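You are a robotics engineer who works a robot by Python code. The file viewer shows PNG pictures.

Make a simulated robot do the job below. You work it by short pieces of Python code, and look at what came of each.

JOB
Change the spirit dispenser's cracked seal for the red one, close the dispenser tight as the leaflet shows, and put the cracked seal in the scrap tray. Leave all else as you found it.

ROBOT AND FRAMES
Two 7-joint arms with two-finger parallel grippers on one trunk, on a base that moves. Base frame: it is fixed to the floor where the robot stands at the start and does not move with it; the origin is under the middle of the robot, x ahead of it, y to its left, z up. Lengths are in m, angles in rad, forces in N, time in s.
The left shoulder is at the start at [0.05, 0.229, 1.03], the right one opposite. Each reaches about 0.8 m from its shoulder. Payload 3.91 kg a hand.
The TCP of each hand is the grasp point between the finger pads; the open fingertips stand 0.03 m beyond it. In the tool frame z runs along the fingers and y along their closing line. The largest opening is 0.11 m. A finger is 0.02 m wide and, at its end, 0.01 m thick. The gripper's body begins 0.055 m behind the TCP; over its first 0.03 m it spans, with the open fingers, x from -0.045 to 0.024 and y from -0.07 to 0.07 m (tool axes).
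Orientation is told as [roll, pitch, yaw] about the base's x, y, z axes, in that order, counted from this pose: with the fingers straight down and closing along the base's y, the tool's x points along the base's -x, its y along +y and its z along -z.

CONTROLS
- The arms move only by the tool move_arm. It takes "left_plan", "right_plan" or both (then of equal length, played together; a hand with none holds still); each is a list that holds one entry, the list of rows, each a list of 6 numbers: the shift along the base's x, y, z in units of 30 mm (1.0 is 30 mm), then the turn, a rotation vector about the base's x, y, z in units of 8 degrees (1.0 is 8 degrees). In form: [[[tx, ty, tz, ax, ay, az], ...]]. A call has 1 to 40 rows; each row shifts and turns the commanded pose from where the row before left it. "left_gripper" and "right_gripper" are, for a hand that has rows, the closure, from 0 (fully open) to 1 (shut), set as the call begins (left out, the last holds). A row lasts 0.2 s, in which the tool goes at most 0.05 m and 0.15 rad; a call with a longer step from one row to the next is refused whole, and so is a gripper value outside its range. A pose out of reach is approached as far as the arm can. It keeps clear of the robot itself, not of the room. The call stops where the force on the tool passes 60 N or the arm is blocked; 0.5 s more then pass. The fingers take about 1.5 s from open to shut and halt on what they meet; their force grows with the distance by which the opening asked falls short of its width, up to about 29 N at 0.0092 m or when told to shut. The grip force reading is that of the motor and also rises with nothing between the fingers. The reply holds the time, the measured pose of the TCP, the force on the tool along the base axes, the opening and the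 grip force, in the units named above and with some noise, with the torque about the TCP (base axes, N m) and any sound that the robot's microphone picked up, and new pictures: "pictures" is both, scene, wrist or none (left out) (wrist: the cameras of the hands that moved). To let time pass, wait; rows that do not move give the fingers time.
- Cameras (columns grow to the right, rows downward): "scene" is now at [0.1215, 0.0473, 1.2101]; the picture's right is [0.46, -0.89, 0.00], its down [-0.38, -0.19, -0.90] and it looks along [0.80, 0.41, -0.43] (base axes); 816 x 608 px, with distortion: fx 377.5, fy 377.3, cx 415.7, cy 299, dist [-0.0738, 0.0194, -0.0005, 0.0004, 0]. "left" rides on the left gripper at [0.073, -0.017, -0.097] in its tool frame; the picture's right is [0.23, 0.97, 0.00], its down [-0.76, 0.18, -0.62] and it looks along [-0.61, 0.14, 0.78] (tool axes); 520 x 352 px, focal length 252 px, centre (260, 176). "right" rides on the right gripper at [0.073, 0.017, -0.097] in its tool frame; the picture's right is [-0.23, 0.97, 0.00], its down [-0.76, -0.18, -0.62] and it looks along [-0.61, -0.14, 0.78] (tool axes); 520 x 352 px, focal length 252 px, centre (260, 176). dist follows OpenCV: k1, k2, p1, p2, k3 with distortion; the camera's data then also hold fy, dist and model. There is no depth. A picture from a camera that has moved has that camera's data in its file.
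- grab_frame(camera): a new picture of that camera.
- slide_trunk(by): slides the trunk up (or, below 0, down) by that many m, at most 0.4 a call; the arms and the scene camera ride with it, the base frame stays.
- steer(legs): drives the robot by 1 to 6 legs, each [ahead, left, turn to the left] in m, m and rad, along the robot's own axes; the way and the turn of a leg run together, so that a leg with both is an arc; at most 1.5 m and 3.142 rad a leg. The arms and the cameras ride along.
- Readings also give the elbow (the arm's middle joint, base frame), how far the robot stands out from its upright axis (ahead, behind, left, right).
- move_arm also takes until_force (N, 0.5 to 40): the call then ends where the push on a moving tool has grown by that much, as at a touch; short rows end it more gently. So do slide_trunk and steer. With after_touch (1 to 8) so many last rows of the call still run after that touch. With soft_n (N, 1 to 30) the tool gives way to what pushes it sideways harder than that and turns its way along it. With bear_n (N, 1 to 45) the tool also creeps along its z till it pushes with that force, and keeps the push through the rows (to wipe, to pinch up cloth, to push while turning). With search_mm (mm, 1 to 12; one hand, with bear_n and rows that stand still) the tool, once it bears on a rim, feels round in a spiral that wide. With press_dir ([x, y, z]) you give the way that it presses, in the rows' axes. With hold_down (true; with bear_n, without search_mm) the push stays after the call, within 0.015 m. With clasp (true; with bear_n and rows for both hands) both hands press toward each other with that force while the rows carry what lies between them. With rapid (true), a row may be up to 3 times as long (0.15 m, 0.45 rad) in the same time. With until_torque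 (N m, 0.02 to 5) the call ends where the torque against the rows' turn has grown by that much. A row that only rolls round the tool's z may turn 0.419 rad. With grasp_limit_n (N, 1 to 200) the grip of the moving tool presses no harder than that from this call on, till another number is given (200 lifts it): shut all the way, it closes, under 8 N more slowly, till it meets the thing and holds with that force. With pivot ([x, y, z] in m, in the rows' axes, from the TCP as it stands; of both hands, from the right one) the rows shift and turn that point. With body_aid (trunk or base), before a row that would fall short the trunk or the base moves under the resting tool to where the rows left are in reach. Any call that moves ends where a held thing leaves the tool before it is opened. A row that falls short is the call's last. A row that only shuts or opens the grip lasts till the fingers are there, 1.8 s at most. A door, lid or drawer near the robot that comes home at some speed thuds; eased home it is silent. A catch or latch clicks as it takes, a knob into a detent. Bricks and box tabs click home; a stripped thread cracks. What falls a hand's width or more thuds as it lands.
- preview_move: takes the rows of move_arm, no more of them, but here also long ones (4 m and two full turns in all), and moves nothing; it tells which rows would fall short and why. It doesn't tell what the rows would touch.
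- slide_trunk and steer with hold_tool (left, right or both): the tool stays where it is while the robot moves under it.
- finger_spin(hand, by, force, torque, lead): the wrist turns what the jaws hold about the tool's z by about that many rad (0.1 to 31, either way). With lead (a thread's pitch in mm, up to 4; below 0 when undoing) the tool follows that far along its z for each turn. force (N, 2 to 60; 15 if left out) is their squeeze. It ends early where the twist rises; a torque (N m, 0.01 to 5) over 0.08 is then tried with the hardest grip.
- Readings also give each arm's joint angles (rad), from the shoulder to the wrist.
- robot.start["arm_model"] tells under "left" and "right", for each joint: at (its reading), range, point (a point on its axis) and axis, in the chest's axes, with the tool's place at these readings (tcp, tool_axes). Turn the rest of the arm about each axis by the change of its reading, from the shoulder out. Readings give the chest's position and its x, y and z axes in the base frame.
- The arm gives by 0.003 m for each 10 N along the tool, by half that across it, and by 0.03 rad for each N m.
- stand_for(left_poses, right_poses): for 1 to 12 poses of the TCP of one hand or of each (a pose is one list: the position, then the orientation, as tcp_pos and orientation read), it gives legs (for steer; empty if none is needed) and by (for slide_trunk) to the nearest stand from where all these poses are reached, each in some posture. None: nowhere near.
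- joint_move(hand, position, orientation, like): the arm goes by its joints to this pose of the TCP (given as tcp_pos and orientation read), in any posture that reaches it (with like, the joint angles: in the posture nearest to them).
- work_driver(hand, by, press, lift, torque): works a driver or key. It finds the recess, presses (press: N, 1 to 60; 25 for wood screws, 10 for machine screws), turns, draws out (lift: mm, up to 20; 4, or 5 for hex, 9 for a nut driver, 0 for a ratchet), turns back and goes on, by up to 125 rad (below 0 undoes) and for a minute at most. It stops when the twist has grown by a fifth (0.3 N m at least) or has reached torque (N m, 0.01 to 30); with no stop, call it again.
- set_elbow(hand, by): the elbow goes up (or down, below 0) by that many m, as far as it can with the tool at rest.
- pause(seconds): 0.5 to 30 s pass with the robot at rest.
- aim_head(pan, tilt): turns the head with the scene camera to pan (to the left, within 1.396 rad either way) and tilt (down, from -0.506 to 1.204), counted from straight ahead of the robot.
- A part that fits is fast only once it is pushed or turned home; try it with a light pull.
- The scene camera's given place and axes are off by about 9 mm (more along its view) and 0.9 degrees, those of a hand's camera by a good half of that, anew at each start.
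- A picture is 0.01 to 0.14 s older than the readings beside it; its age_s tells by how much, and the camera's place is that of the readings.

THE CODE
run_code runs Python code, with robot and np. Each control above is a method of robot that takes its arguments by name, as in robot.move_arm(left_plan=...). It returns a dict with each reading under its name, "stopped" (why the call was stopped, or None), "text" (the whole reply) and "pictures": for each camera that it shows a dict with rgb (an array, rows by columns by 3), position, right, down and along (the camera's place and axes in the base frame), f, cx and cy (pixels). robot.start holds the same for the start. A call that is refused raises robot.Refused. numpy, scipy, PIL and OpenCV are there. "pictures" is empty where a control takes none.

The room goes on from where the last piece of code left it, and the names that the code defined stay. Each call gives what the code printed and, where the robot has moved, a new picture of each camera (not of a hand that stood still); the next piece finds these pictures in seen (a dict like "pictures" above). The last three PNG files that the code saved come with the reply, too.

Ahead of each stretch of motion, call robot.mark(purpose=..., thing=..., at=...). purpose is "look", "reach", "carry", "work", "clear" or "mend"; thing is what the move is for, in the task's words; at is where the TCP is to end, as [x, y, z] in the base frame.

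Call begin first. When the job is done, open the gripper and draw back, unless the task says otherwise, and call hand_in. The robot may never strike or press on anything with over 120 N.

Request:
begin()

```text
The code runs in /workdir/runs/start0.
time_s: 0.0
left_tcp_pos: [0.2931, 0.346, 1.1005]
left_orientation: [-0.001, -0.002, 0.001]
left_force: [0.2, 0.4, 0.3]
left_wrist_torque: [-0.05, 0.0, 0.02]
left_grip_width: 0.1102
left_grip_force: 0.0
left_joint angles: [0.096, 2.08, 0.508, 1.953, -0.841, 1.864, -2.536]
left_elbow: [0.0531, 0.4942, 1.19]
right_tcp_pos: [0.2883, 0.0168, 1.0681]
right_orientation: [0.0, 0.0, -0.001]
right_force: [-0.3, -0.1, -0.5]
right_wrist_torque: [-0.02, -0.02, -0.01]
right_grip_width: 0.1101
right_grip_force: 0.1
right_joint angles: [1.845, 0.106, -1.058, 1.794, -1.147, 2.011, -1.285]
right_elbow: [0.3471, -0.2467, 1.124]
trunk travel left (down, up): [-0.25, 0.253]
robot x, y, heading: [0.0052, 0.0012, -0.005]
stands out: [0.41, 0.295, 0.569, 0.307]
chest position: [-0.0009, -0.0002, 1.0295]
chest axes: [[1.0, 0.0, 0.0], [0.0, 1.0, 0.0], [0.0, 0.0, 1.0]]
head pan, tilt: [0.473, 0.442]
at 0 s; pictures: scene, right, left
```

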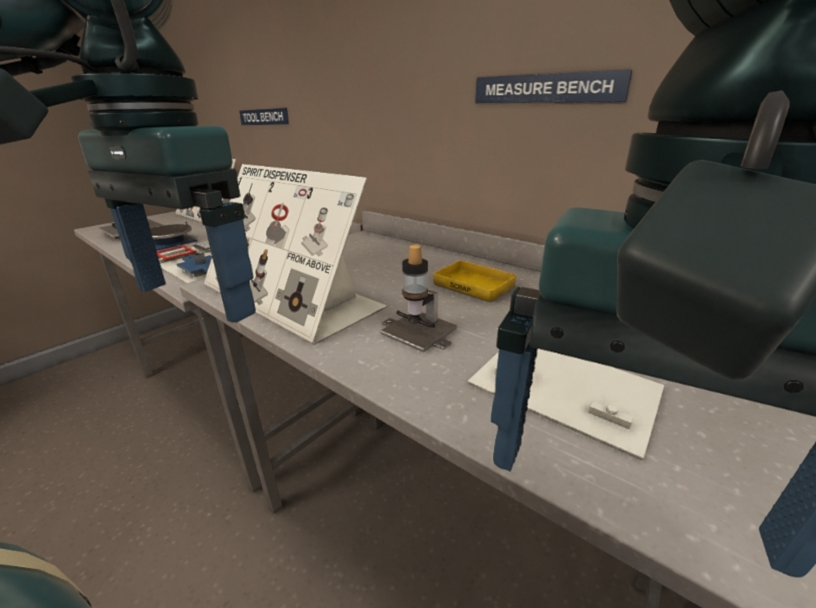

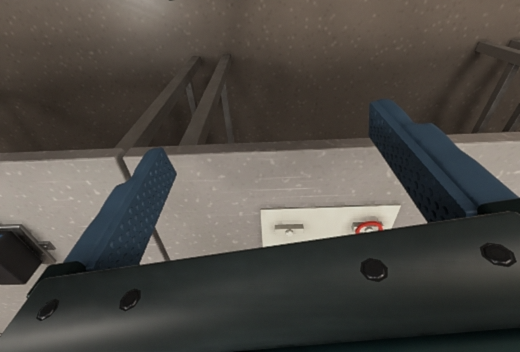

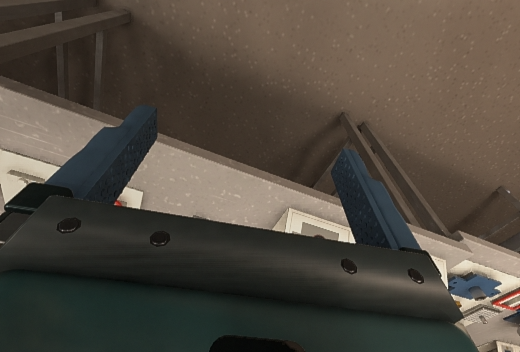

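```python
from PIL import Image
import cv2
print(robot.start.keys())
for k,v in robot.start['pictures'].items():
    print(k,{a:(b if a!='rgb' else b.shape) for a,b in v.items()})
print(robot.start['arm_model'])
def crop(rgb,box,s,name):
    im=Image.fromarray(rgb).crop(box); im=im.resize((im.width*s,im.height*s),Image.BICUBIC); im.save(name)
sc=robot.start['pictures']['scene']['rgb']
crop(sc,(200,150,390,350),5,'a.png')
crop(sc,(360,220,540,360),6,'b.png')
```

```text
dict_keys(['stopped', 'text', 'time_s', 'left_tcp_pos', 'left_orientation', 'left_force', 'left_wrist_torque', 'left_grip_width', 'left_grip_force', 'left_joint angles', 'left_elbow', 'right_tcp_pos', 'right_orientation', 'right_force', 'right_wrist_torque', 'right_grip_width', 'right_grip_force', 'right_joint angles', 'right_elbow', 'trunk travel left (down, up)', 'robot x, y, heading', 'stands out', 'chest position', 'chest axes', 'head pan, tilt', 'pictures', 'arm_model'])
scene {'position': array([0.1215, 0.0473, 1.2101]), 'right': array([ 0.4559, -0.89  ,  0.    ]), 'down': array([-0.3799, -0.1946, -0.9043]), 'along': array([ 0.8049,  0.4122, -0.4269]), 'f': 377.5, 'cx': 415.7, 'cy': 299.0, 'fy': 377.3, 'dist': array([-0.0738,  0.0194, -0.0005,  0.0004,  0.    ]), 'model': 'radial', 'age_s': 0.033, 'rgb': (608, 816, 3)}
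right {'position': array([0.2162, 0.0338, 1.1644]), 'right': array([ 2.280e-01,  9.737e-01, -4.000e-04]), 'down': array([ 0.7616, -0.1781,  0.623 ]), 'along': array([ 0.6066, -0.1424, -0.7822]), 'f': 251.7, 'cx': 260.0, 'cy': 176.0, 'age_s': 0.033, 'rgb': (352, 520, 3)}
left {'position': array([0.2201, 0.3289, 1.1962]), 'right': array([-0.2285,  0.9735,  0.0011]), 'down': array([0.7613, 0.178 , 0.6235]), 'along': array([ 0.6067,  0.1433, -0.7818]), 'f': 251.7, 'cx': 260.0, 'cy': 176.0, 'age_s': 0.051, 'rgb': (352, 520, 3)}
{'left': {'at': [0.09582, 2.07956, 0.50719, 1.9525, -0.84073, 1.86366, -2.53509], 'range': [[-1.15192, 2.96706], [-0.40143, 2.56563], [-2.56563, 2.56563], [0.03491, 2.51327], [-2.86234, 2.86234], [-2.00713, 2.00713], [-3.00197, 3.00197]], 'point': [[0.05, 0.1646, 0.0], [0.05, 0.229, 0.0], [0.0457, 0.3102, 0.0451], [0.0521, 0.495, 0.1604], [0.133, 0.4571, 0.2009], [0.2936, 0.3459, 0.2599], [0.2936, 0.3459, 0.2049]], 'axis': [[0.0, -1.0, 0.0], [0.9954, 0.0, 0.0957], [0.0466, -0.8733, -0.4849], [0.5566, 0.4258, -0.7134], [-0.7871, 0.545, -0.2888], [0.5692, 0.8222, 0.0001], [-0.0002, 0.0, 1.0]], 'slides': [False, False, False, False, False, False, False], 'tcp': [0.2936, 0.3459, 0.0699], 'tool_axes': [[-1.0, -0.0009, -0.0002], [-0.0009, 1.0, -0.0001], [0.0002, 0.0, -1.0]]}, 'right': {'at': [1.84481, 0.10681, -1.05802, 1.7949, -1.14581, 2.00992, -1.28491], 'range': [[-1.15192, 2.96706], [-0.40143, 2.56563], [-2.56563, 2.56563], [0.03491, 2.51327], [-2.86234, 2.86234], [-2.00713, 2.00713], [-3.00197, 3.00197]], 'point': [[0.05, -0.1646, 0.0], [0.05, -0.229, 0.0], [0.139, -0.2389, 0.025], [0.3459, -0.2447, 0.0934], [0.3399, -0.1596, 0.1416], [0.2878, 0.0176, 0.2284], [0.2878, 0.0176, 0.1734]], 'axis': [[0.0, -1.0, 0.0], [0.2706, 0.0, -0.9627], [0.9572, -0.1066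, 0.2691], [-0.2862, -0.4878, 0.8247], [-0.255, 0.8684, 0.4252], [-0.9595, -0.2819, 0.0002], [-0.0002, -0.0001, -1.0]], 'slides': [False, False, False, False, False, False, False], 'tcp': [0.2878, 0.0176, 0.0384], 'tool_axes': [[-1.0, 0.0002, 0.0002], [0.0002, 1.0, -0.0001], [-0.0002, -0.0001, -1.0]]}}
at 0 s; pictures: a.png, b.png
```

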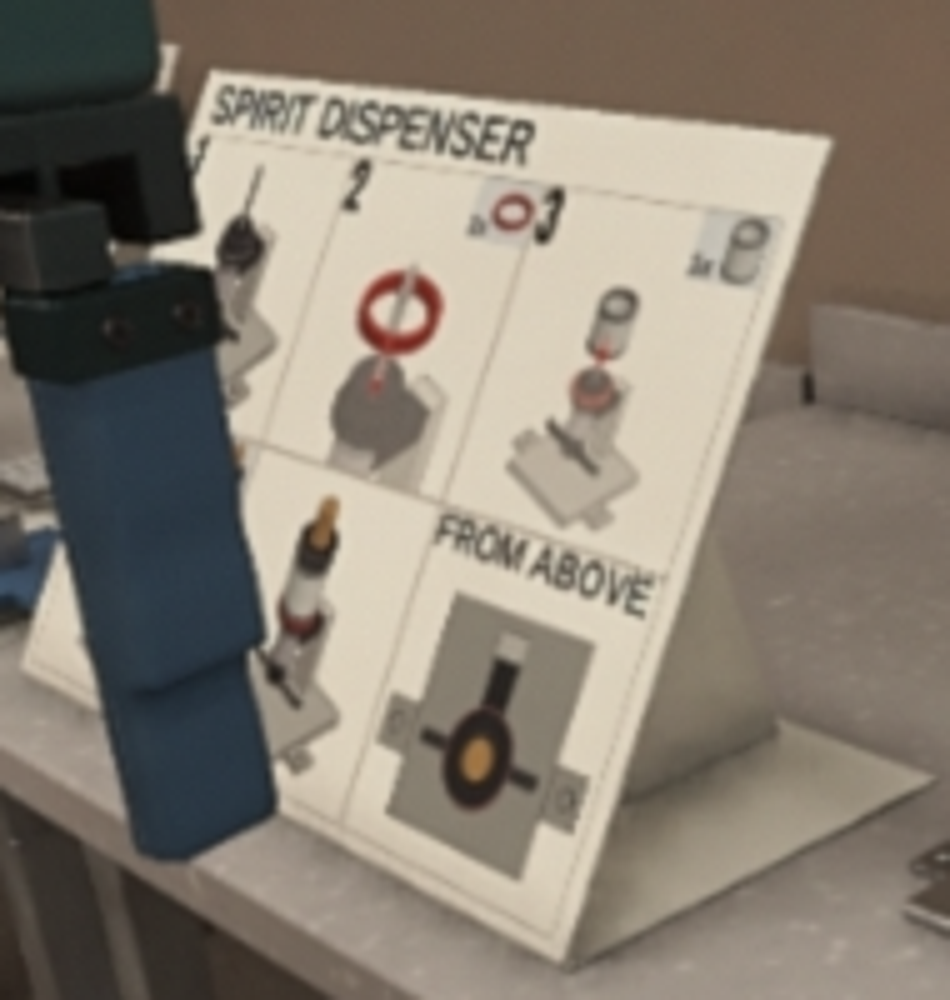

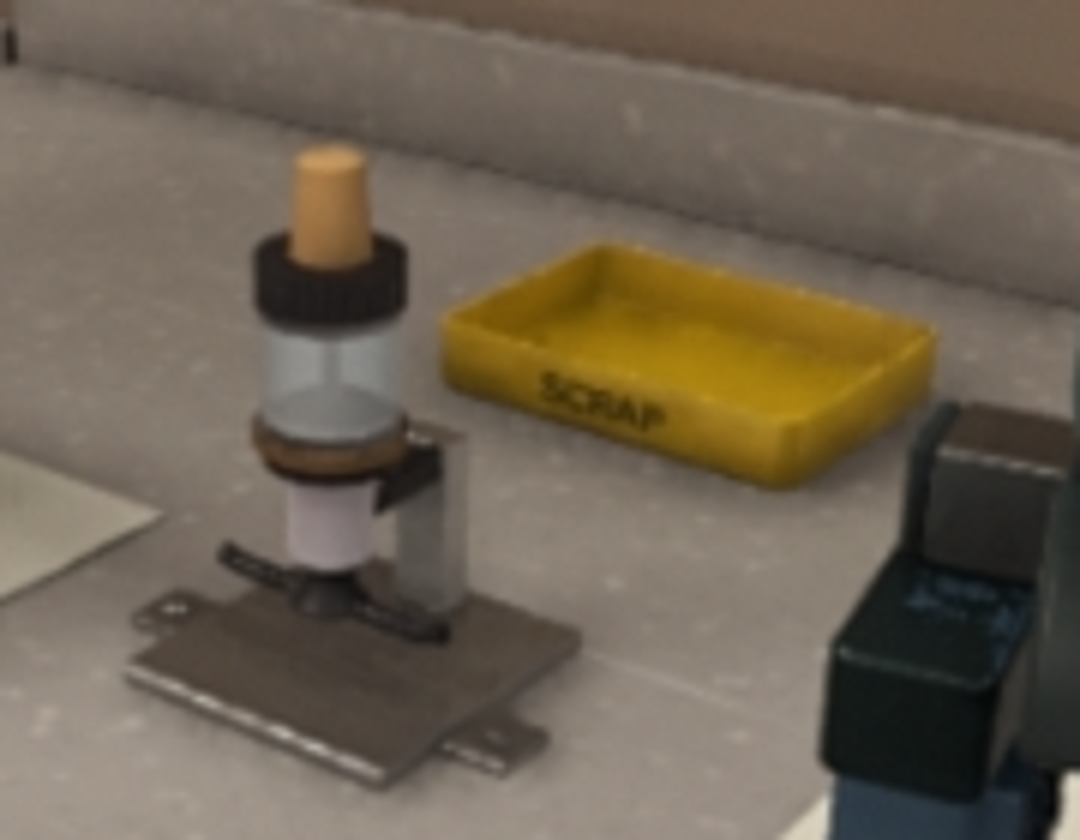

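```python
def ray(cam,u,v):
    if 'dist' in cam:
        K=np.array([[cam['f'],0,cam['cx']],[0,cam.get('fy',cam['f']),cam['cy']],[0,0,1]])
        p=cv2.undistortPoints(np.array([[[u,v]]],float),K,np.array(cam['dist'],float))[0,0]
    else: p=[(u-cam['cx'])/cam['f'],(v-cam['cy'])/cam['f']]
    d=np.array(cam['along'])+p[0]*np.array(cam['right'])+p[1]*np.array(cam['down'])
    return np.array(cam['position'],float),d/np.linalg.norm(d)
def proj(cam,P):
    P=np.atleast_2d(P)-cam['position']
    z=P@cam['along']; x=P@cam['right']/z; y=P@cam['down']/z
    if 'dist' in cam:
        k1,k2,p1,p2,k3=cam['dist']; r=x*x+y*y; g=1+k1*r+k2*r*r+k3*r**3
        x,y=x*g+2*p1*x*y+p2*(r+2*x*x), y*g+p1*(r+2*y*y)+2*p2*x*y
    return np.c_[x*cam['f']+cam['cx'],y*cam.get('fy',cam['f'])+cam['cy']]
def onz(cam,u,v,z):
    o,d=ray(cam,u,v); return o+d*(z-o[2])/d[2]
def tri(*obs):
    A=np.zeros((3,3));b=np.zeros(3);R=[ray(*o) for o in obs]
    for o,d in R:
        M=np.eye(3)-np.outer(d,d);A+=M;b+=M@o
    P=np.linalg.solve(A,b)
    return P,[float(np.linalg.norm(np.cross(P-o,d))) for o,d in R]
np.set_printoptions(precision=4,suppress=True)
S0=robot.start['pictures']['scene'];R0=robot.start['pictures']['right'];L0=robot.start['pictures']['left']
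print(tri((S0,644,457),(R0,260,209)))
print(tri((S0,469,381),(R0,400,205)))
print(tri((S0,612,410),(R0,289,228)))
for z in (0.76,0.8):
  for n,p in dict(pl=(382,332),pr=(423,350),pb=(457,326),trayl=(434,283),trayr=(490,301),leafr=(314,343),leafl=(205,285),edge1=(400,421),edge2=(700,590)).items():
    print(z,n,onz(S0,*p,z))
crop(R0['rgb'],(240,180,440,260),6,'a.png')
crop(L0['rgb'],(0,130,400,270),3,'b.png')
crop(sc,(460,330,680,470),5,'c.png')
```

```text
(array([ 0.5164, -0.0439,  0.8634]), [0.007158747958217883, 0.007158747958217905])
(array([0.5067, 0.1673, 0.9086]), [0.0036269357884686627, 0.0036269357884686614])
(array([0.436 , 0.0109, 0.9783]), [0.005244894786423123, 0.005244894786423197])
0.76 pl [0.7715 0.4695 0.76  ]
0.76 pr [0.7461 0.3493 0.76  ]
0.76 pb [0.8791 0.3226 0.76  ]
0.76 trayl [1.0982 0.4844 0.76  ]
0.76 trayr [1.0523 0.2929 0.76  ]
0.76 leafr [0.659  0.5798 0.76  ]
0.76 leafl [0.762  1.1107 0.76  ]
0.76 edge1 [0.5343 0.2881 0.76  ]
0.76 edge2 [ 0.4509 -0.1307  0.76  ]
0.8 pl [0.7137 0.432  0.8   ]
0.8 pr [0.6906 0.3225 0.8   ]
0.8 pb [0.8118 0.2982 0.8   ]
0.8 trayl [1.0114 0.4455 0.8   ]
0.8 trayr [0.9696 0.271  0.8   ]
0.8 leafr [0.6112 0.5325 0.8   ]
0.8 leafl [0.7051 1.0162 0.8   ]
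0.8 edge1 [0.4976 0.2667 0.8   ]
0.8 edge2 [ 0.4216 -0.1149  0.8   ]
at 0 s; pictures: a.png, b.png, c.png
```

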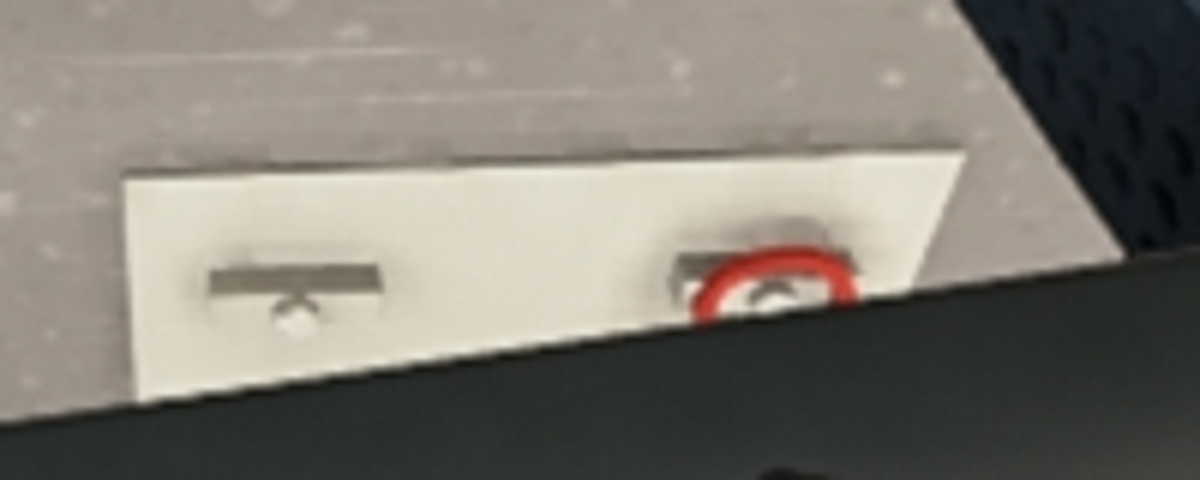

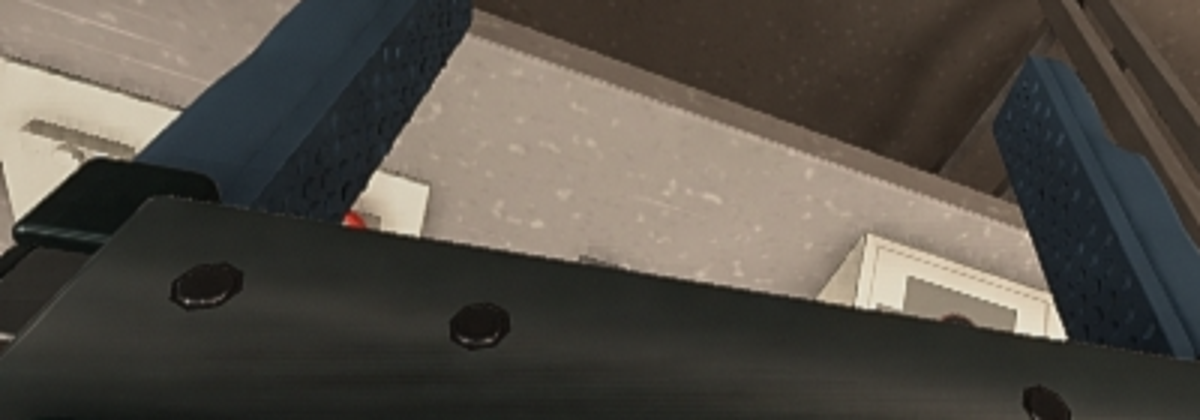

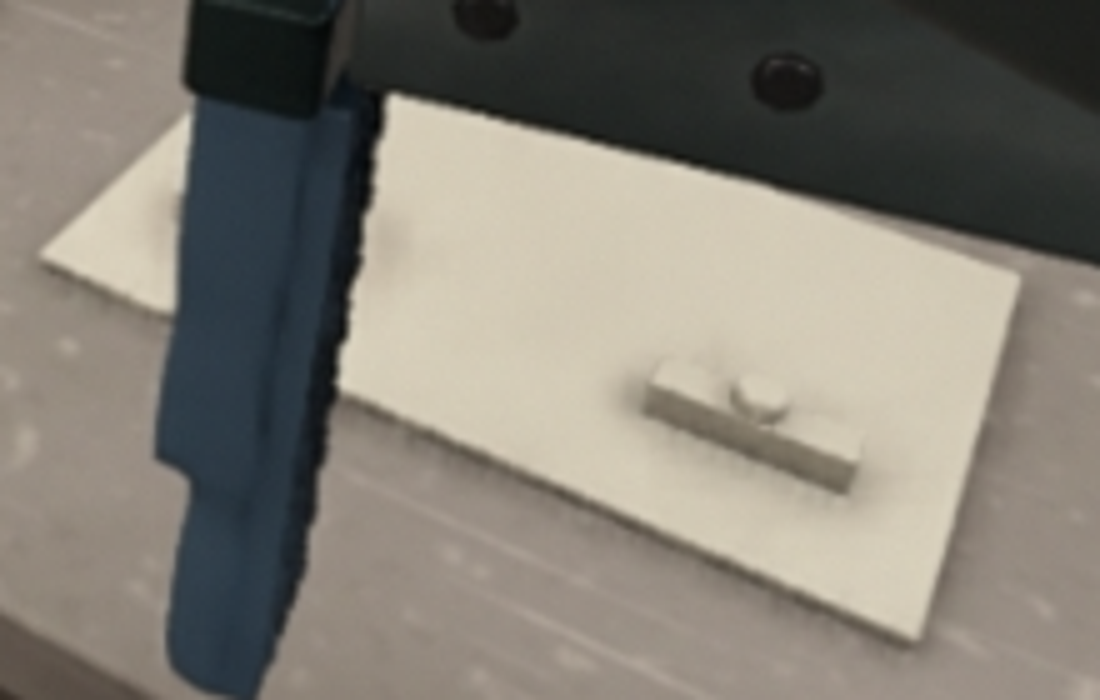

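```python
print(tri((S0,469,381),(R0,401,205),(L0,143,191.5)))
print(tri((R0,401,205),(L0,143,191.5)))
print(tri((S0,469,381),(L0,143,191.5)))
print(tri((S0,314,343),(L0,288.5,208)))
print(tri((S0,610,409.5),(R0,289.3,233),(L0,22,181)))
for z in (0.83,0.85,0.87):
  print(z)
  for n,p in dict(pl=(382,332),pr=(423,350),pb=(457,326),trayl=(434,283),trayr=(490,301),leafr=(314,343),leafl=(205,285),edge1=(400,421),edge2=(700,590),m1=(469,381),m2=(644,457),m3=(663,385)).items():
    print('  ',n,onz(S0,*p,z))
```

```text
(array([0.567 , 0.1918, 0.858 ]), [0.006782129202358753, 0.006106217122345316, 0.0016135908664322535])
(array([0.5616, 0.1951, 0.8639]), [0.0014678350801816977, 0.0014678350801817423])
(array([0.5774, 0.1887, 0.8473]), [0.0006895225110646444, 0.0006895225110645476])
(array([0.5401, 0.4603, 0.8619]), [0.0018505118985704028, 0.001850511898570347])
(array([ 0.581 , -0.0035,  0.868 ]), [0.006465011034327367, 0.007335251400710452, 0.0027548793552884727])
0.83
   pl [0.6704 0.4038 0.83  ]
   pr [0.649  0.3024 0.83  ]
   pb [0.7613 0.2798 0.83  ]
   trayl [0.9463 0.4164 0.83  ]
   trayr [0.9076 0.2547 0.83  ]
   leafr [0.5754 0.497  0.83  ]
   leafl [0.6624 0.9453 0.83  ]
   edge1 [0.4701 0.2506 0.83  ]
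   edge2 [ 0.3997 -0.103   0.83  ]
   m1 [0.6003 0.1955 0.83  ]
   m2 [ 0.5505 -0.0596  0.83  ]
   m3 [ 0.7294 -0.0929  0.83  ]
0.85
   pl [0.6415 0.3851 0.85  ]
   pr [0.6212 0.2889 0.85  ]
   pb [0.7276 0.2676 0.85  ]
   trayl [0.9029 0.397  0.85  ]
   trayr [0.8662 0.2438 0.85  ]
   leafr [0.5515 0.4734 0.85  ]
   leafl [0.634  0.8981 0.85  ]
   edge1 [0.4517 0.2399 0.85  ]
   edge2 [ 0.385  -0.0951  0.85  ]
   m1 [0.5751 0.1877 0.85  ]
   m2 [ 0.5279 -0.054   0.85  ]
   m3 [ 0.6974 -0.0855  0.85  ]
0.87
   pl [0.6126 0.3663 0.87  ]
   pr [0.5935 0.2755 0.87  ]
   pb [0.6939 0.2553 0.87  ]
   trayl [0.8595 0.3776 0.87  ]
   trayr [0.8249 0.2328 0.87  ]
   leafr [0.5276 0.4497 0.87  ]
   leafl [0.6055 0.8508 0.87  ]
   edge1 [0.4334 0.2292 0.87  ]
   edge2 [ 0.3704 -0.0872  0.87  ]
   m1 [0.5499 0.1799 0.87  ]
   m2 [ 0.5054 -0.0484  0.87  ]
   m3 [ 0.6654 -0.0781  0.87  ]
at 0 s; pictures: none, as the robot has not moved
```

```python
ZB=0.855
e1=onz(S0,400,421,ZB);e2=onz(S0,700,590,ZB);e3=onz(S0,186,303,ZB)
print(e1,e2,e3, np.arctan2(*(e3-e2)[:2]))
a=onz(R0,10,160,ZB);b=onz(R0,510,140,ZB);print(a,b,np.arctan2(*(b-a)[:2]))
TH=-0.196
U=np.array([np.cos(TH),np.sin(TH),0]);V=np.array([-np.sin(TH),np.cos(TH),0])
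def uv(P): return np.array([P@U,P@V,P[2]])
for n,c,p in [('leg',S0,(277,510)),('leg',S0,(255,490)),('legfar',S0,(655,604)),('legR',R0,(195,57)),('legR',R0,(228,57)),('legR2',R0,(480,42)),('legL',L0,(345,114)),('legL',L0,(130,14))]:
    print(n,uv(onz(c,*p,0)))
for n,p in dict(pl=(382,332),pr=(423,350),pb=(457,326),leafr=(314,343),leafback=(386,306),leafl=(205,285),edge1=(400,421),edge2=(700,590),m1=(469,381),m2=(644,457),m3=(663,385),trayfl=(434,285),trayfr=(490,301),back=(500,262)).items():
    print('  ',n,uv(onz(S0,*p,ZB)))
# leaflet top corner at same v
o,d=ray(S0,366,177); v0=uv(onz(S0,314,343,ZB))[1]; t=(v0-o@V)/(d@V); print('leaf top',uv(o+t*d))
pl=uv(onz(S0,382,332,ZB));pr=uv(onz(S0,423,350,ZB)); vd=(pl[1]+pr[1])/2
for n,p in dict(cork=(415,246),captop=(415,263),seal=(415,294),bar=(414,320)).items():
    o,d=ray(S0,*p); t=(vd-o@V)/(d@V); print(n,uv(o+t*d))
```

```text
[0.4472 0.2373 0.855 ] [ 0.3814 -0.0932  0.855 ] [0.5406 0.8327 0.855 ] 0.17032611504518932
[ 0.3412 -0.3799  0.855 ] [0.4732 0.3356 0.855 ] 0.18254612170295298
leg [0.4671 0.9696 0.    ]
leg [0.4617 1.1022 0.    ]
legfar [ 0.9523 -0.1266  0.    ]
legR [ 0.4698 -0.2137  0.    ]
legR [ 0.4746 -0.072   0.    ]
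legR2 [0.4524 0.9803 0.    ]
legL [0.4743 0.988  0.    ]
legL [ 0.4778 -0.0582  0.    ]
   pl [0.5481 0.4966 0.855 ]
   pr [0.5469 0.3997 0.855 ]
   pb [0.6539 0.3995 0.855 ]
   leafr [0.4441 0.5647 0.855 ]
   leafback [0.6335 0.5646 0.855 ]
   leafl [0.4422 0.9914 0.855 ]
   edge1 [0.3924 0.3198 0.855 ]
   edge2 [ 0.3922 -0.0171  0.855 ]
   m1 [0.5217 0.2929 0.855 ]
   m2 [0.5225 0.0501 0.855 ]
   m3 [0.6925 0.0522 0.855 ]
   trayfl [0.7886 0.5511 0.855 ]
   trayfr [0.7925 0.4031 0.855 ]
   back [1.0361 0.5023 0.855 ]
leaf top [0.5943 0.5647 1.1232]
cork [0.586  0.4482 1.0211]
captop [0.586  0.4482 0.991 ]
seal [0.5859 0.4482 0.9329]
bar [0.5829 0.4482 0.8819]
at 0 s; pictures: none, as the robot has not moved
```

```python
from scipy.spatial.transform import Rotation as Rot
from scipy.optimize import least_squares
AM=robot.start['arm_model']
R00=np.diag([-1.,1,-1])
def fk(h,q,allp=False):
    m=AM[h];R=np.eye(3);t=np.zeros(3);pts=[]
    for i in range(7):
        a=np.array(m['axis'][i]);a/=np.linalg.norm(a);p=np.array(m['point'][i])
        pts.append(R@p+t)
        Ri=Rot.from_rotvec(a*(q[i]-m['at'][i])).as_matrix()
        t=t+R@(p-Ri@p);R=R@Ri
    out=(R@np.array(m['tcp'])+t,R@np.array(m['tool_axes']).T)
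    return out+(np.array(pts),) if allp else out
def ori2R(o): return Rot.from_euler('xyz',o).as_matrix()@R00
def R2ori(R): return Rot.from_matrix(R@R00.T).as_euler('xyz')
def ik(h,p,R,q0=None):
    m=AM[h];rg=np.array(m['range']);q0=np.array(m['at'] if q0 is None else q0)
    q0=np.clip(q0,rg[:,0]+.031,rg[:,1]-.031)
    def f(q):
        pp,RR=fk(h,q);return np.r_[(pp-p)*10,Rot.from_matrix(RR@R.T).as_rotvec(),0.01*(q-q0)]
    s=least_squares(f,q0,bounds=(rg[:,0]+.03,rg[:,1]-.03));r=f(s.x)
    return s.x,np.linalg.norm(r[:3])/10,np.linalg.norm(r[3:6])
for h in AM:
    P=np.array(AM[h]['point']);print(h,np.linalg.norm(P[3]-P[1]),np.linalg.norm(P[5]-P[3]))
for u0,v0,cz in [(0.15,0.42,1.15),(0.15,0.38,1.13),(0.17,0.38,1.13)]:
  print(u0,v0,cz)
  for h in ('left','right'):
    for n,p,o in [('cap',(0.586,0.448,1.01),(0,0,0)),('above',(0.586,0.448,1.11),(0,0,0)),('seal',(0.586,0.448,0.955),(0,0,0)),('red',(0.572,0.246,0.89),(0,0,0)),('tray0',(0.83,0.47,0.90),(0,0,0)),('tray.4',(0.83,0.47,0.90),(0,-.4,0)),('tray.6',(0.83,0.47,0.90),(0,-.6,0))]:
        q,e,er=ik(h,np.array(p)-[u0,v0,cz],ori2R(o));print('  ',h,n,q.round(2),round(e,3),round(er,3))
```

```text
left 0.31062609355944326 0.30075456771261183
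right 0.3106877210319069 0.30066908720385604
0.15 0.42 1.15
   left cap [-1.12  2.54  1.18  1.97 -1.3   0.94 -1.87] 0.025 0.39
   left above [-1.12  2.54  1.47  1.86 -1.2   1.25 -1.89] 0.02 0.372
   left seal [-1.12  2.54  1.01  2.02 -1.39  0.72 -1.85] 0.035 0.441
   left red [-1.12  2.54  0.93  2.18 -1.71  0.23 -1.5 ] 0.198 0.847
   left tray0 [-1.12  2.54  0.76  1.66 -1.38  0.27 -2.19] 0.141 0.77
   left tray.4 [-1.12  2.54  0.75  1.69 -1.86  0.23 -1.84] 0.138 0.561
   left tray.6 [-1.12  2.54  0.74  1.71 -2.15  0.22 -1.61] 0.137 0.491
   right cap [ 1.58  0.16 -1.42  1.54 -1.57  1.72 -1.76] 0.0 0.0
   right above [ 1.73  0.11 -1.29  1.43 -1.45  1.89 -1.79] 0.0 0.0
   right seal [ 1.5   0.17 -1.5   1.55 -1.64  1.63 -1.77] 0.0 0.0
   right red [ 1.34  0.79 -1.51  1.92 -1.76  1.53 -2.02] 0.0 0.0
   right tray0 [ 1.45 -0.35 -1.57  0.13 -1.65  1.13 -2.65] 0.019 0.333
   right tray.4 [ 1.43 -0.37 -1.61  0.18 -1.85  1.04 -2.52] 0.004 0.068
   right tray.6 [ 1.46 -0.23 -1.79  0.52 -1.95  0.98 -2.19] 0.0 0.0
0.15 0.38 1.13
   left cap [-1.12  2.54  1.25  1.91 -1.25  1.18 -1.92] 0.013 0.225
   left above [-1.12  2.54  1.54  1.79 -1.17  1.47 -1.94] 0.012 0.233
   left seal [-1.12  2.54  1.08  1.96 -1.32  0.97 -1.91] 0.017 0.272
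   left red [-1.12  2.54  0.94  2.16 -1.64  0.27 -1.57] 0.156 0.81
   left tray0 [-1.12  2.54  0.77  1.6  -1.31  0.33 -2.29] 0.111 0.734
   left tray.4 [-1.12  2.54  0.75  1.64 -1.76  0.26 -1.96] 0.107 0.519
   left tray.6 [-1.12  2.54  0.74  1.66 -2.06  0.25 -1.72] 0.106 0.443
   right cap [ 1.62  0.03 -1.41  1.4  -1.54  1.74 -1.76] 0.0 0.0
   right above [ 1.79 -0.02 -1.29  1.26 -1.44  1.89 -1.8 ] 0.0 0.0
   right seal [ 1.54  0.04 -1.49  1.43 -1.61  1.65 -1.76] 0.0 0.0
   right red [ 1.37  0.68 -1.49  1.9  -1.73  1.58 -1.93] 0.0 0.0
   right tray0 [ 1.47 -0.37 -1.57  0.19 -1.65  1.09 -2.57] 0.024 0.398
   right tray.4 [ 1.45 -0.37 -1.58  0.28 -1.91  1.01 -2.42] 0.009 0.148
   right tray.6 [ 1.43 -0.37 -1.59  0.34 -2.1   0.99 -2.27] 0.003 0.04
0.17 0.38 1.13
   left cap [-1.12  2.54  1.27  1.95 -1.25  1.22 -1.87] 0.011 0.194
   left above [-1.12  2.54  1.56  1.84 -1.16  1.51 -1.88] 0.011 0.201
   left seal [-1.12  2.54  1.1   2.01 -1.33  1.   -1.86] 0.015 0.241
   left red [-1.12  2.54  0.94  2.19 -1.65  0.28 -1.53] 0.153 0.803
   left tray0 [-1.12  2.54  0.77  1.62 -1.31  0.36 -2.28] 0.099 0.703
   left tray.4 [-1.12  2.54  0.75  1.67 -1.77  0.29 -1.94] 0.095 0.5
   left tray.6 [-1.12  2.54  0.74  1.69 -2.07  0.27 -1.7 ] 0.093 0.431
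   right cap [ 1.62  0.04 -1.4   1.49 -1.54  1.74 -1.69] 0.0 0.0
   right above [ 1.78 -0.   -1.27  1.35 -1.42  1.9  -1.73] 0.0 0.0
   right seal [ 1.54  0.06 -1.48  1.51 -1.61  1.65 -1.69] 0.0 0.0
   right red [ 1.36  0.7  -1.49  1.98 -1.74  1.58 -1.87] 0.0 0.0
   right tray0 [ 1.48 -0.37 -1.57  0.21 -1.64  1.17 -2.55] 0.019 0.326
   right tray.4 [ 1.46 -0.37 -1.58  0.32 -1.91  1.1  -2.38] 0.005 0.077
   right tray.6 [ 1.49 -0.31 -1.79  0.52 -1.94  1.03 -2.13] 0.0 0.0
at 0 s; pictures: none, as the robot has not moved
```

```python
for u0,v0,cz in [(0.15,0.52,1.14),(0.15,0.52,1.08),(0.17,0.54,1.12)]:
  print(u0,v0,cz)
  h='right'
  for n,p,o in [('cap',(0.586,0.448,1.01),(0,0,0)),('above',(0.586,0.448,1.11),(0,0,0)),('seal',(0.586,0.448,0.955),(0,0,0)),('red',(0.572,0.246,0.89),(0,0,1.57)),('red',(0.572,0.246,0.89),(0,0,0)),('park',(0.64,0.15,0.89),(0,0,0)),('tray0',(0.83,0.46,0.90),(0,0,0)),('tray.3',(0.83,0.46,0.90),(0,-.3,0)),('tray.5',(0.83,0.46,0.90),(0,-.5,0))]:
        q,e,er=ik(h,np.array(p)-[u0,v0,cz],ori2R(o));print('  ',h,n,q.round(2),round(e,3),round(er,3),fk(h,q,True)[2][3]+[u0,v0,cz])
```

```text
0.15 0.52 1.14
   right cap [ 1.54  0.46 -1.35  1.75 -1.56  1.78 -1.85] 0.0 0.0 [0.4867 0.1715 1.1361]
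   right above [ 1.69  0.4  -1.21  1.64 -1.43  1.97 -1.85] 0.0 0.0 [0.4905 0.1888 1.1812]
   right seal [ 1.47  0.47 -1.43  1.77 -1.64  1.68 -1.85] 0.0 0.0 [0.4837 0.167  1.114 ]
   right red [ 2.12  0.8  -2.54  2.19 -2.    1.02 -2.97] 0.013 0.474 [0.4003 0.0771 1.2432]
   right red [ 1.33  1.06 -1.47  1.93 -1.72  1.51 -2.27] 0.0 0.0 [0.364  0.03   1.1012]
   right park [ 1.35  1.06 -1.45  1.54 -1.68  1.5  -2.66] 0.0 0.0 [0.3653 0.0303 1.1047]
   right tray0 [ 1.48 -0.2  -1.55  0.13 -1.64  1.31 -2.81] 0.01 0.177 [0.4991 0.3709 1.1135]
   right tray.3 [ 1.48 -0.04 -1.61  0.5  -1.75  1.22 -2.56] 0.0 0.001 [0.5077 0.323  1.111 ]
   right tray.5 [ 1.49  0.13 -1.69  0.88 -1.94  1.07 -2.26] 0.0 0.0 [0.5088 0.2717 1.1116]
0.15 0.52 1.08
   right cap [ 1.63  0.42 -1.26  1.7  -1.47  1.9  -1.85] 0.0 0.0 [0.4895 0.1805 1.1021]
   right above [ 1.88  0.37 -1.28  1.51 -1.28  1.98 -1.9 ] 0.0 0.0 [0.4796 0.1955 1.1761]
   right seal [ 1.55  0.46 -1.34  1.75 -1.55  1.79 -1.85] 0.0 0.0 [0.487  0.1721 1.0781]
   right red [ 2.31  0.8  -2.54  2.25 -1.87  1.09 -2.97] 0.016 0.544 [0.3777 0.0775 1.2192]
   right red [ 1.4   1.07 -1.36  1.95 -1.63  1.66 -2.27] 0.0 0.0 [0.3653 0.0291 1.0555]
   right park [ 1.43  1.07 -1.38  1.56 -1.64  1.64 -2.66] 0.0 0.0 [0.3655 0.0288 1.0608]
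   right tray0 [ 1.58 -0.2  -1.53  0.13 -1.62  1.42 -2.81] 0.009 0.169 [0.5001 0.3712 1.0836]
   right tray.3 [ 1.58 -0.02 -1.58  0.55 -1.73  1.32 -2.56] 0.0 0.0 [0.5097 0.3161 1.0813]
   right tray.5 [ 1.58  0.15 -1.64  0.92 -1.9   1.17 -2.29] 0.0 0.0 [0.5097 0.2659 1.0805]
0.17 0.54 1.12
   right cap [ 1.55  0.53 -1.29  1.85 -1.51  1.84 -1.81] 0.0 0.0 [0.4979 0.1721 1.1193]
   right above [ 1.75  0.47 -1.21  1.71 -1.33  1.98 -1.82] 0.0 0.0 [0.4993 0.1876 1.1771]
   right seal [ 1.48  0.55 -1.38  1.88 -1.6   1.73 -1.82] 0.0 0.0 [0.4937 0.1657 1.0979]
   right red [ 2.18  0.88 -2.54  2.27 -1.99  1.13 -2.97] 0.016 0.517 [0.3985 0.0796 1.2254]
   right red [ 1.34  1.16 -1.43  2.01 -1.68  1.54 -2.29] 0.0 0.0 [0.3586 0.0345 1.0906]
   right park [ 1.36  1.15 -1.42  1.61 -1.66  1.53 -2.69] 0.0 0.0 [0.3621 0.036  1.0932]
   right tray0 [ 1.52 -0.17 -1.54  0.14 -1.62  1.45 -2.83] 0.004 0.071 [0.5216 0.384  1.1046]
   right tray.3 [ 1.51  0.14 -1.6   0.83 -1.79  1.28 -2.42] 0.0 0.0 [0.5291 0.2863 1.1013]
   right tray.5 [ 1.52  0.26 -1.66  1.09 -1.97  1.14 -2.19] 0.0 0.0 [0.5245 0.2521 1.1018]
at 0 s; pictures: none, as the robot has not moved
```

```python
def show(r,keys=('right_tcp_pos','right_orientation','right_force','right_wrist_torque','right_grip_width','right_grip_force','right_joint angles')):
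    print('stopped:',r['stopped'])
    print('\n'.join(l for l in r['text'].split('\n') if not l.startswith('left_')))
robot.mark(purpose='reach',thing='spirit dispenser',at=[0.54,0.44,1.178])
r=robot.slide_trunk(by=0.11)
r=robot.steer(legs=[[0.200,0.501,-0.185]])
print(r['text'])
last=r
```

```text
time_s: 7.0
left_tcp_pos: [0.5958, 0.7757, 1.2111]
left_orientation: [0.001, 0.0, -0.186]
left_force: [0.1, 0.4, 1.0]
left_wrist_torque: [-0.01, 0.03, 0.01]
left_grip_width: 0.1102
left_grip_force: 0.1
left_joint angles: [0.098, 2.08, 0.504, 1.953, -0.841, 1.862, -2.536]
left_elbow: [0.3836, 0.968, 1.2994]
right_tcp_pos: [0.5298, 0.4535, 1.1783]
right_orientation: [0.001, 0.0, -0.184]
right_force: [0.2, 0.5, -0.1]
right_wrist_torque: [0.01, -0.01, 0.02]
right_grip_width: 0.1101
right_grip_force: 0.2
right_joint angles: [1.843, 0.106, -1.056, 1.796, -1.147, 2.011, -1.283]
right_elbow: [0.5359, 0.1892, 1.2341]
trunk travel left (down, up): [-0.36, 0.143]
robot x, y, heading: [0.2436, 0.4902, -0.184]
stands out: [0.41, 0.295, 0.568, 0.307]
chest position: [0.2434, 0.4893, 1.1405]
chest axes: [[0.9828, -0.1844, 0.0001], [0.1844, 0.9828, 0.0003], [-0.0001, -0.0003, 1.0]]
head pan, tilt: [0.473, 0.442]
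at 7 s; pictures: scene, right, left
```

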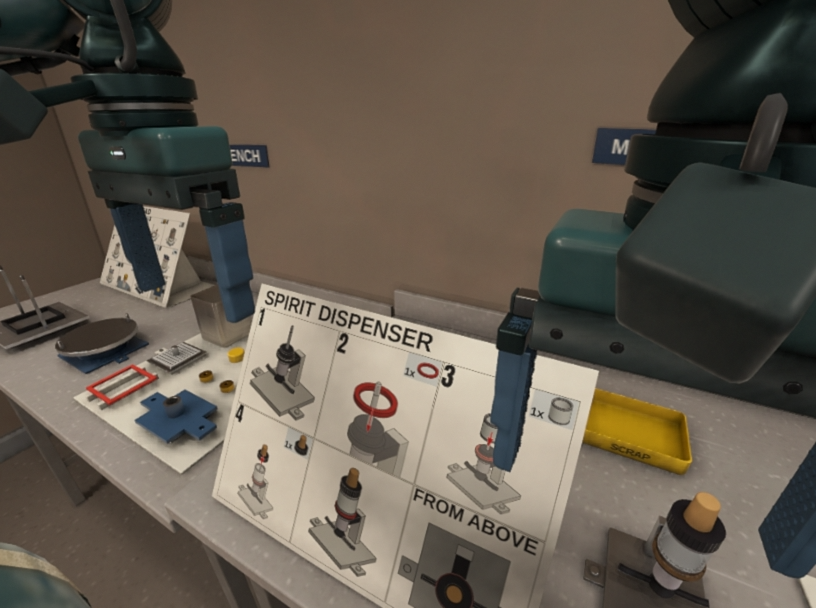

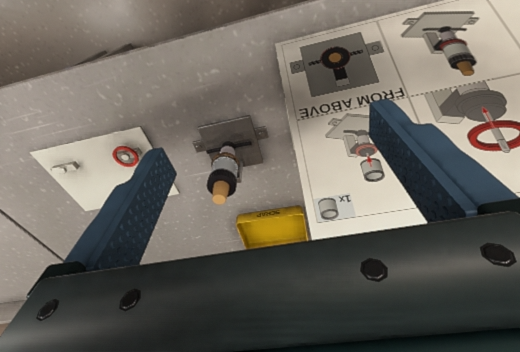

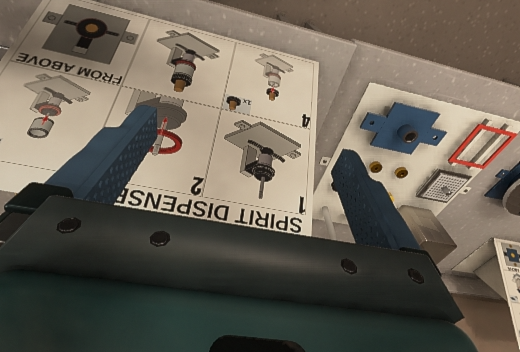

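```python
def grab(c,n=1):
    fr=[robot.grab_frame(camera=c) for _ in range(n)]
    cams=[f['pictures'][c] for f in fr]
    cam=dict(cams[-1]); cam['rgb']=np.mean([k['rgb'].astype(float) for k in cams],0).round().astype(np.uint8)
    for k in ('position','right','down','along'): cam[k]=np.mean([x[k] for x in cams],0)
    return cam
S1=grab('scene',6);R1=grab('right',6);L1=grab('left',6)
crop(S1['rgb'],(205,280,425,590),4,'a.png')
crop(S1['rgb'],(390,340,610,608),4,'b.png')
Image.fromarray(L1['rgb']).crop((0,0,340,240)).rotate(180).resize((1360,960),Image.BICUBIC).save('c.png')
```

```text
at 7 s; pictures: a.png, b.png, c.png
```

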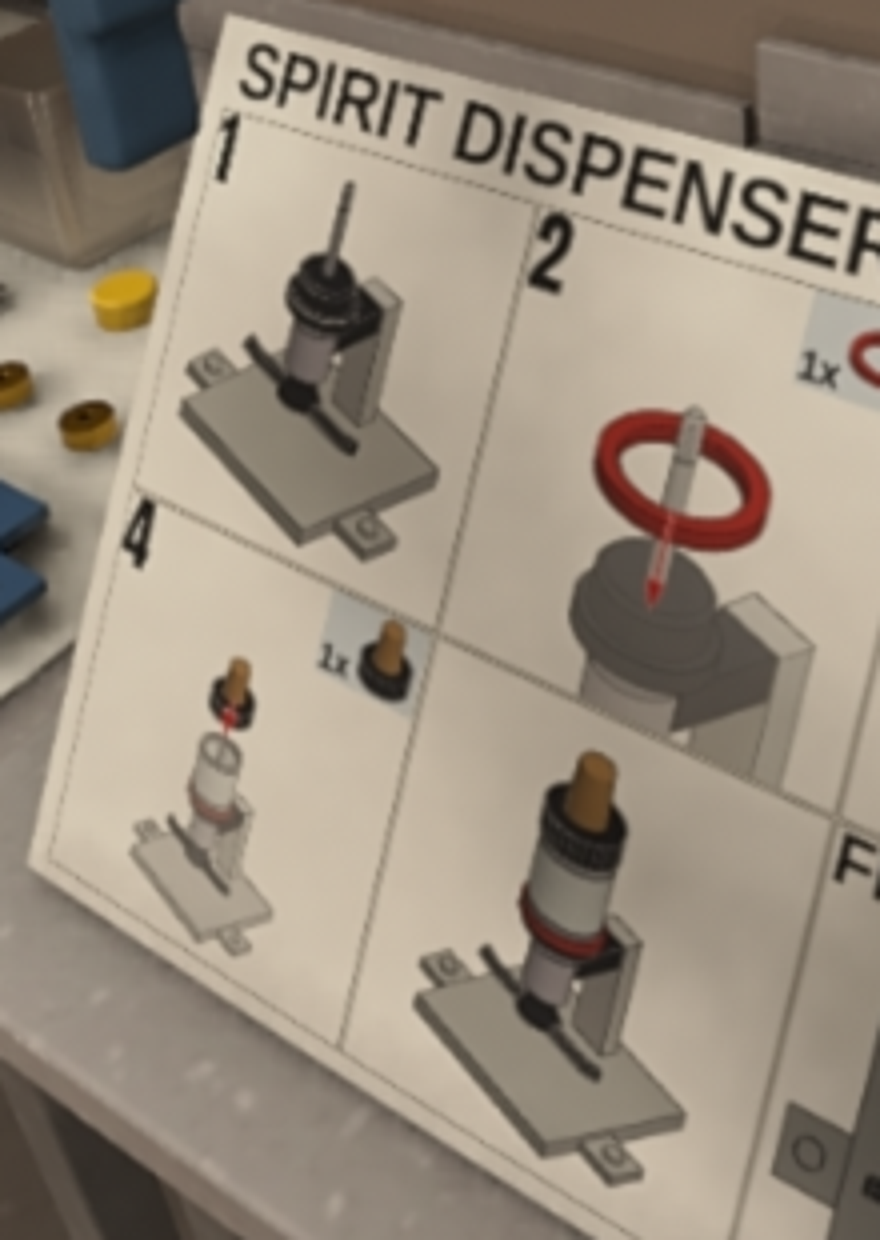

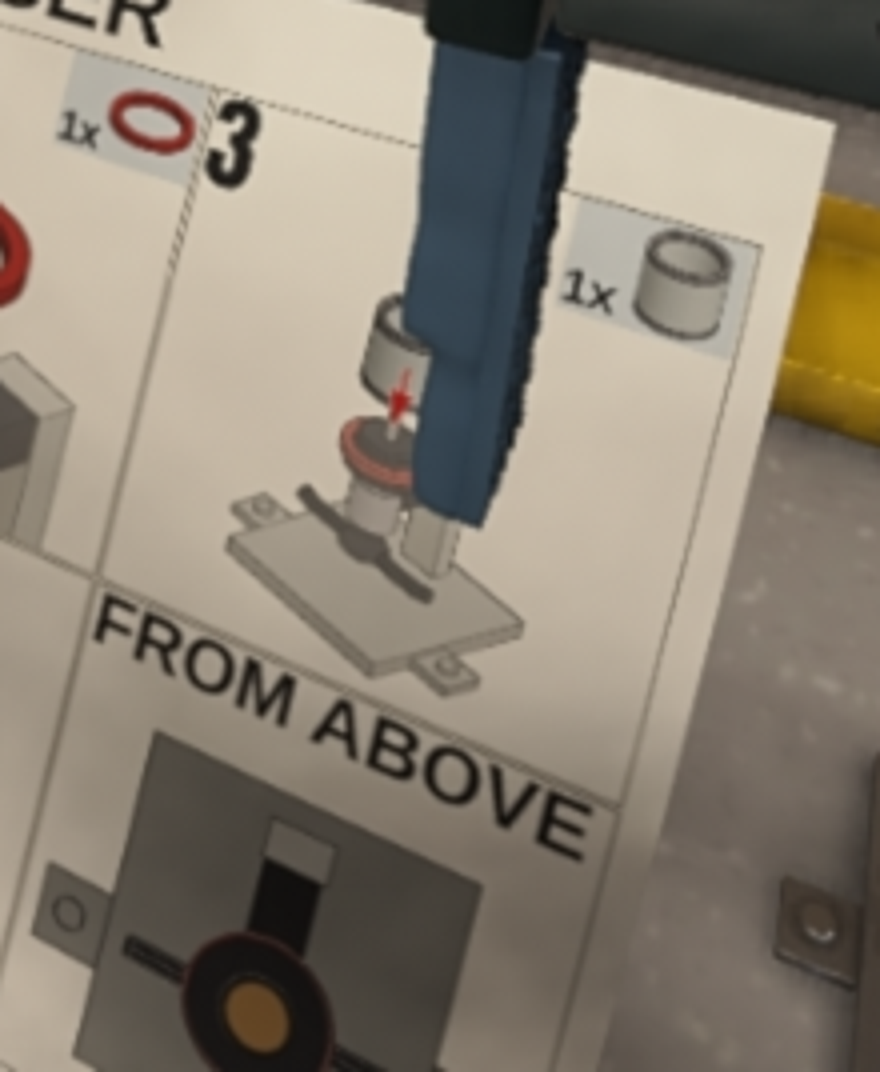

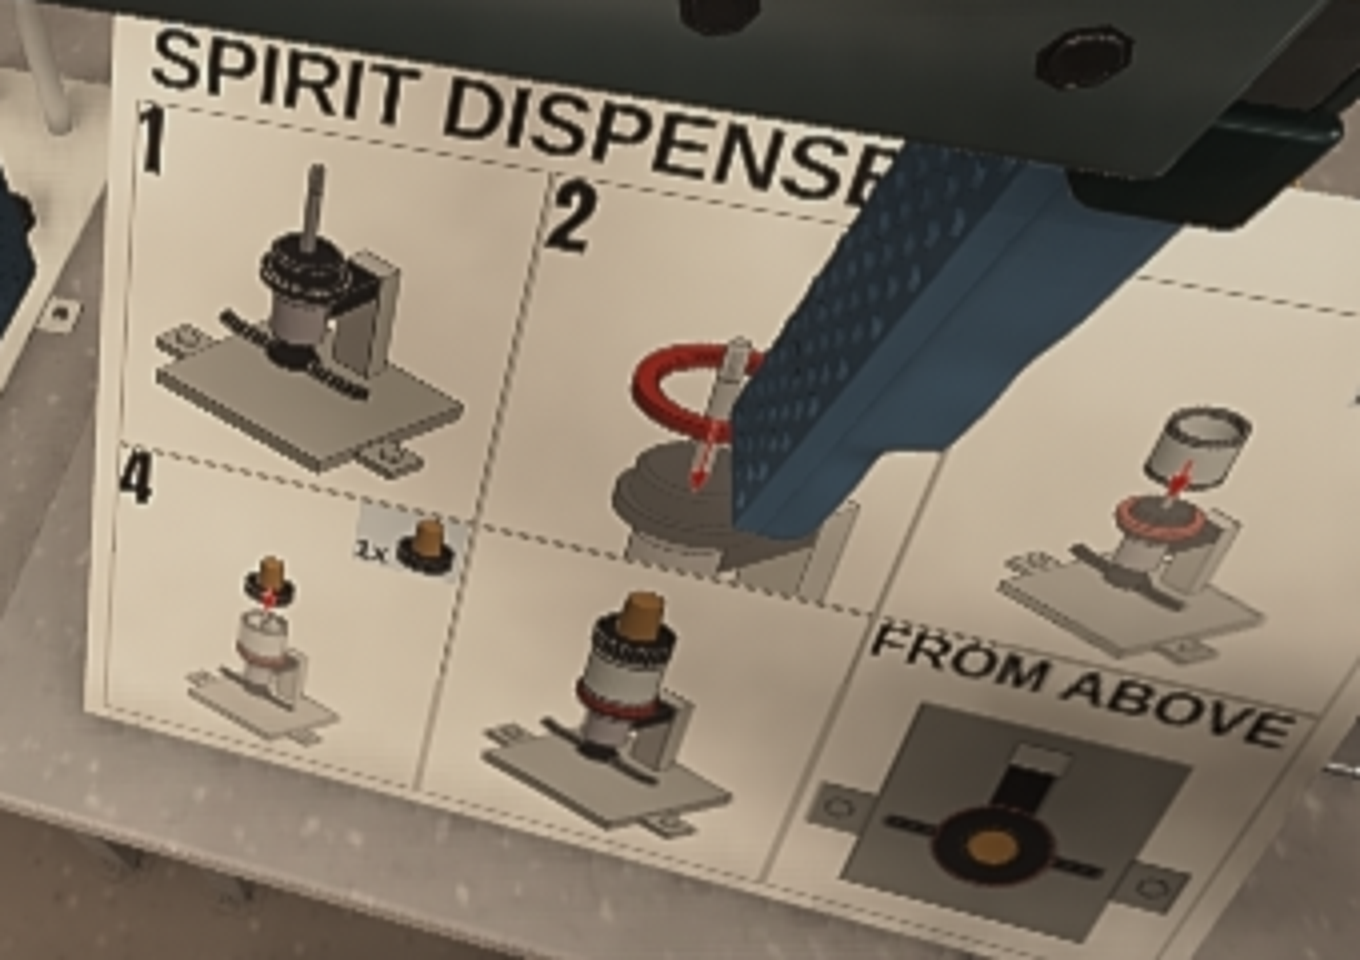

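```python
robot.mark(purpose='look',thing='spirit dispenser',at=[0.53,0.4535,1.178])
r=robot.aim_head(pan=-0.3,tilt=0.85)
S2=grab('scene',8)
print({k:v for k,v in S2.items() if k!='rgb'})
crop(R1['rgb'],(170,100,320,260),7,'a.png')
crop(R1['rgb'],(20,110,190,220),7,'b.png')
```

```text
{'position': array([0.3484, 0.4439, 1.281 ]), 'right': array([-0.4667, -0.8844,  0.    ]), 'down': array([-0.6641,  0.3504, -0.6605]), 'along': array([ 0.5841, -0.3082, -0.7509]), 'f': 377.5, 'cx': 415.7, 'cy': 299.0, 'fy': 377.3, 'dist': array([-0.0738,  0.0194, -0.0005,  0.0004,  0.    ]), 'model': 'radial', 'age_s': 0.037}
at 8 s; pictures: scene, a.png, b.png
```

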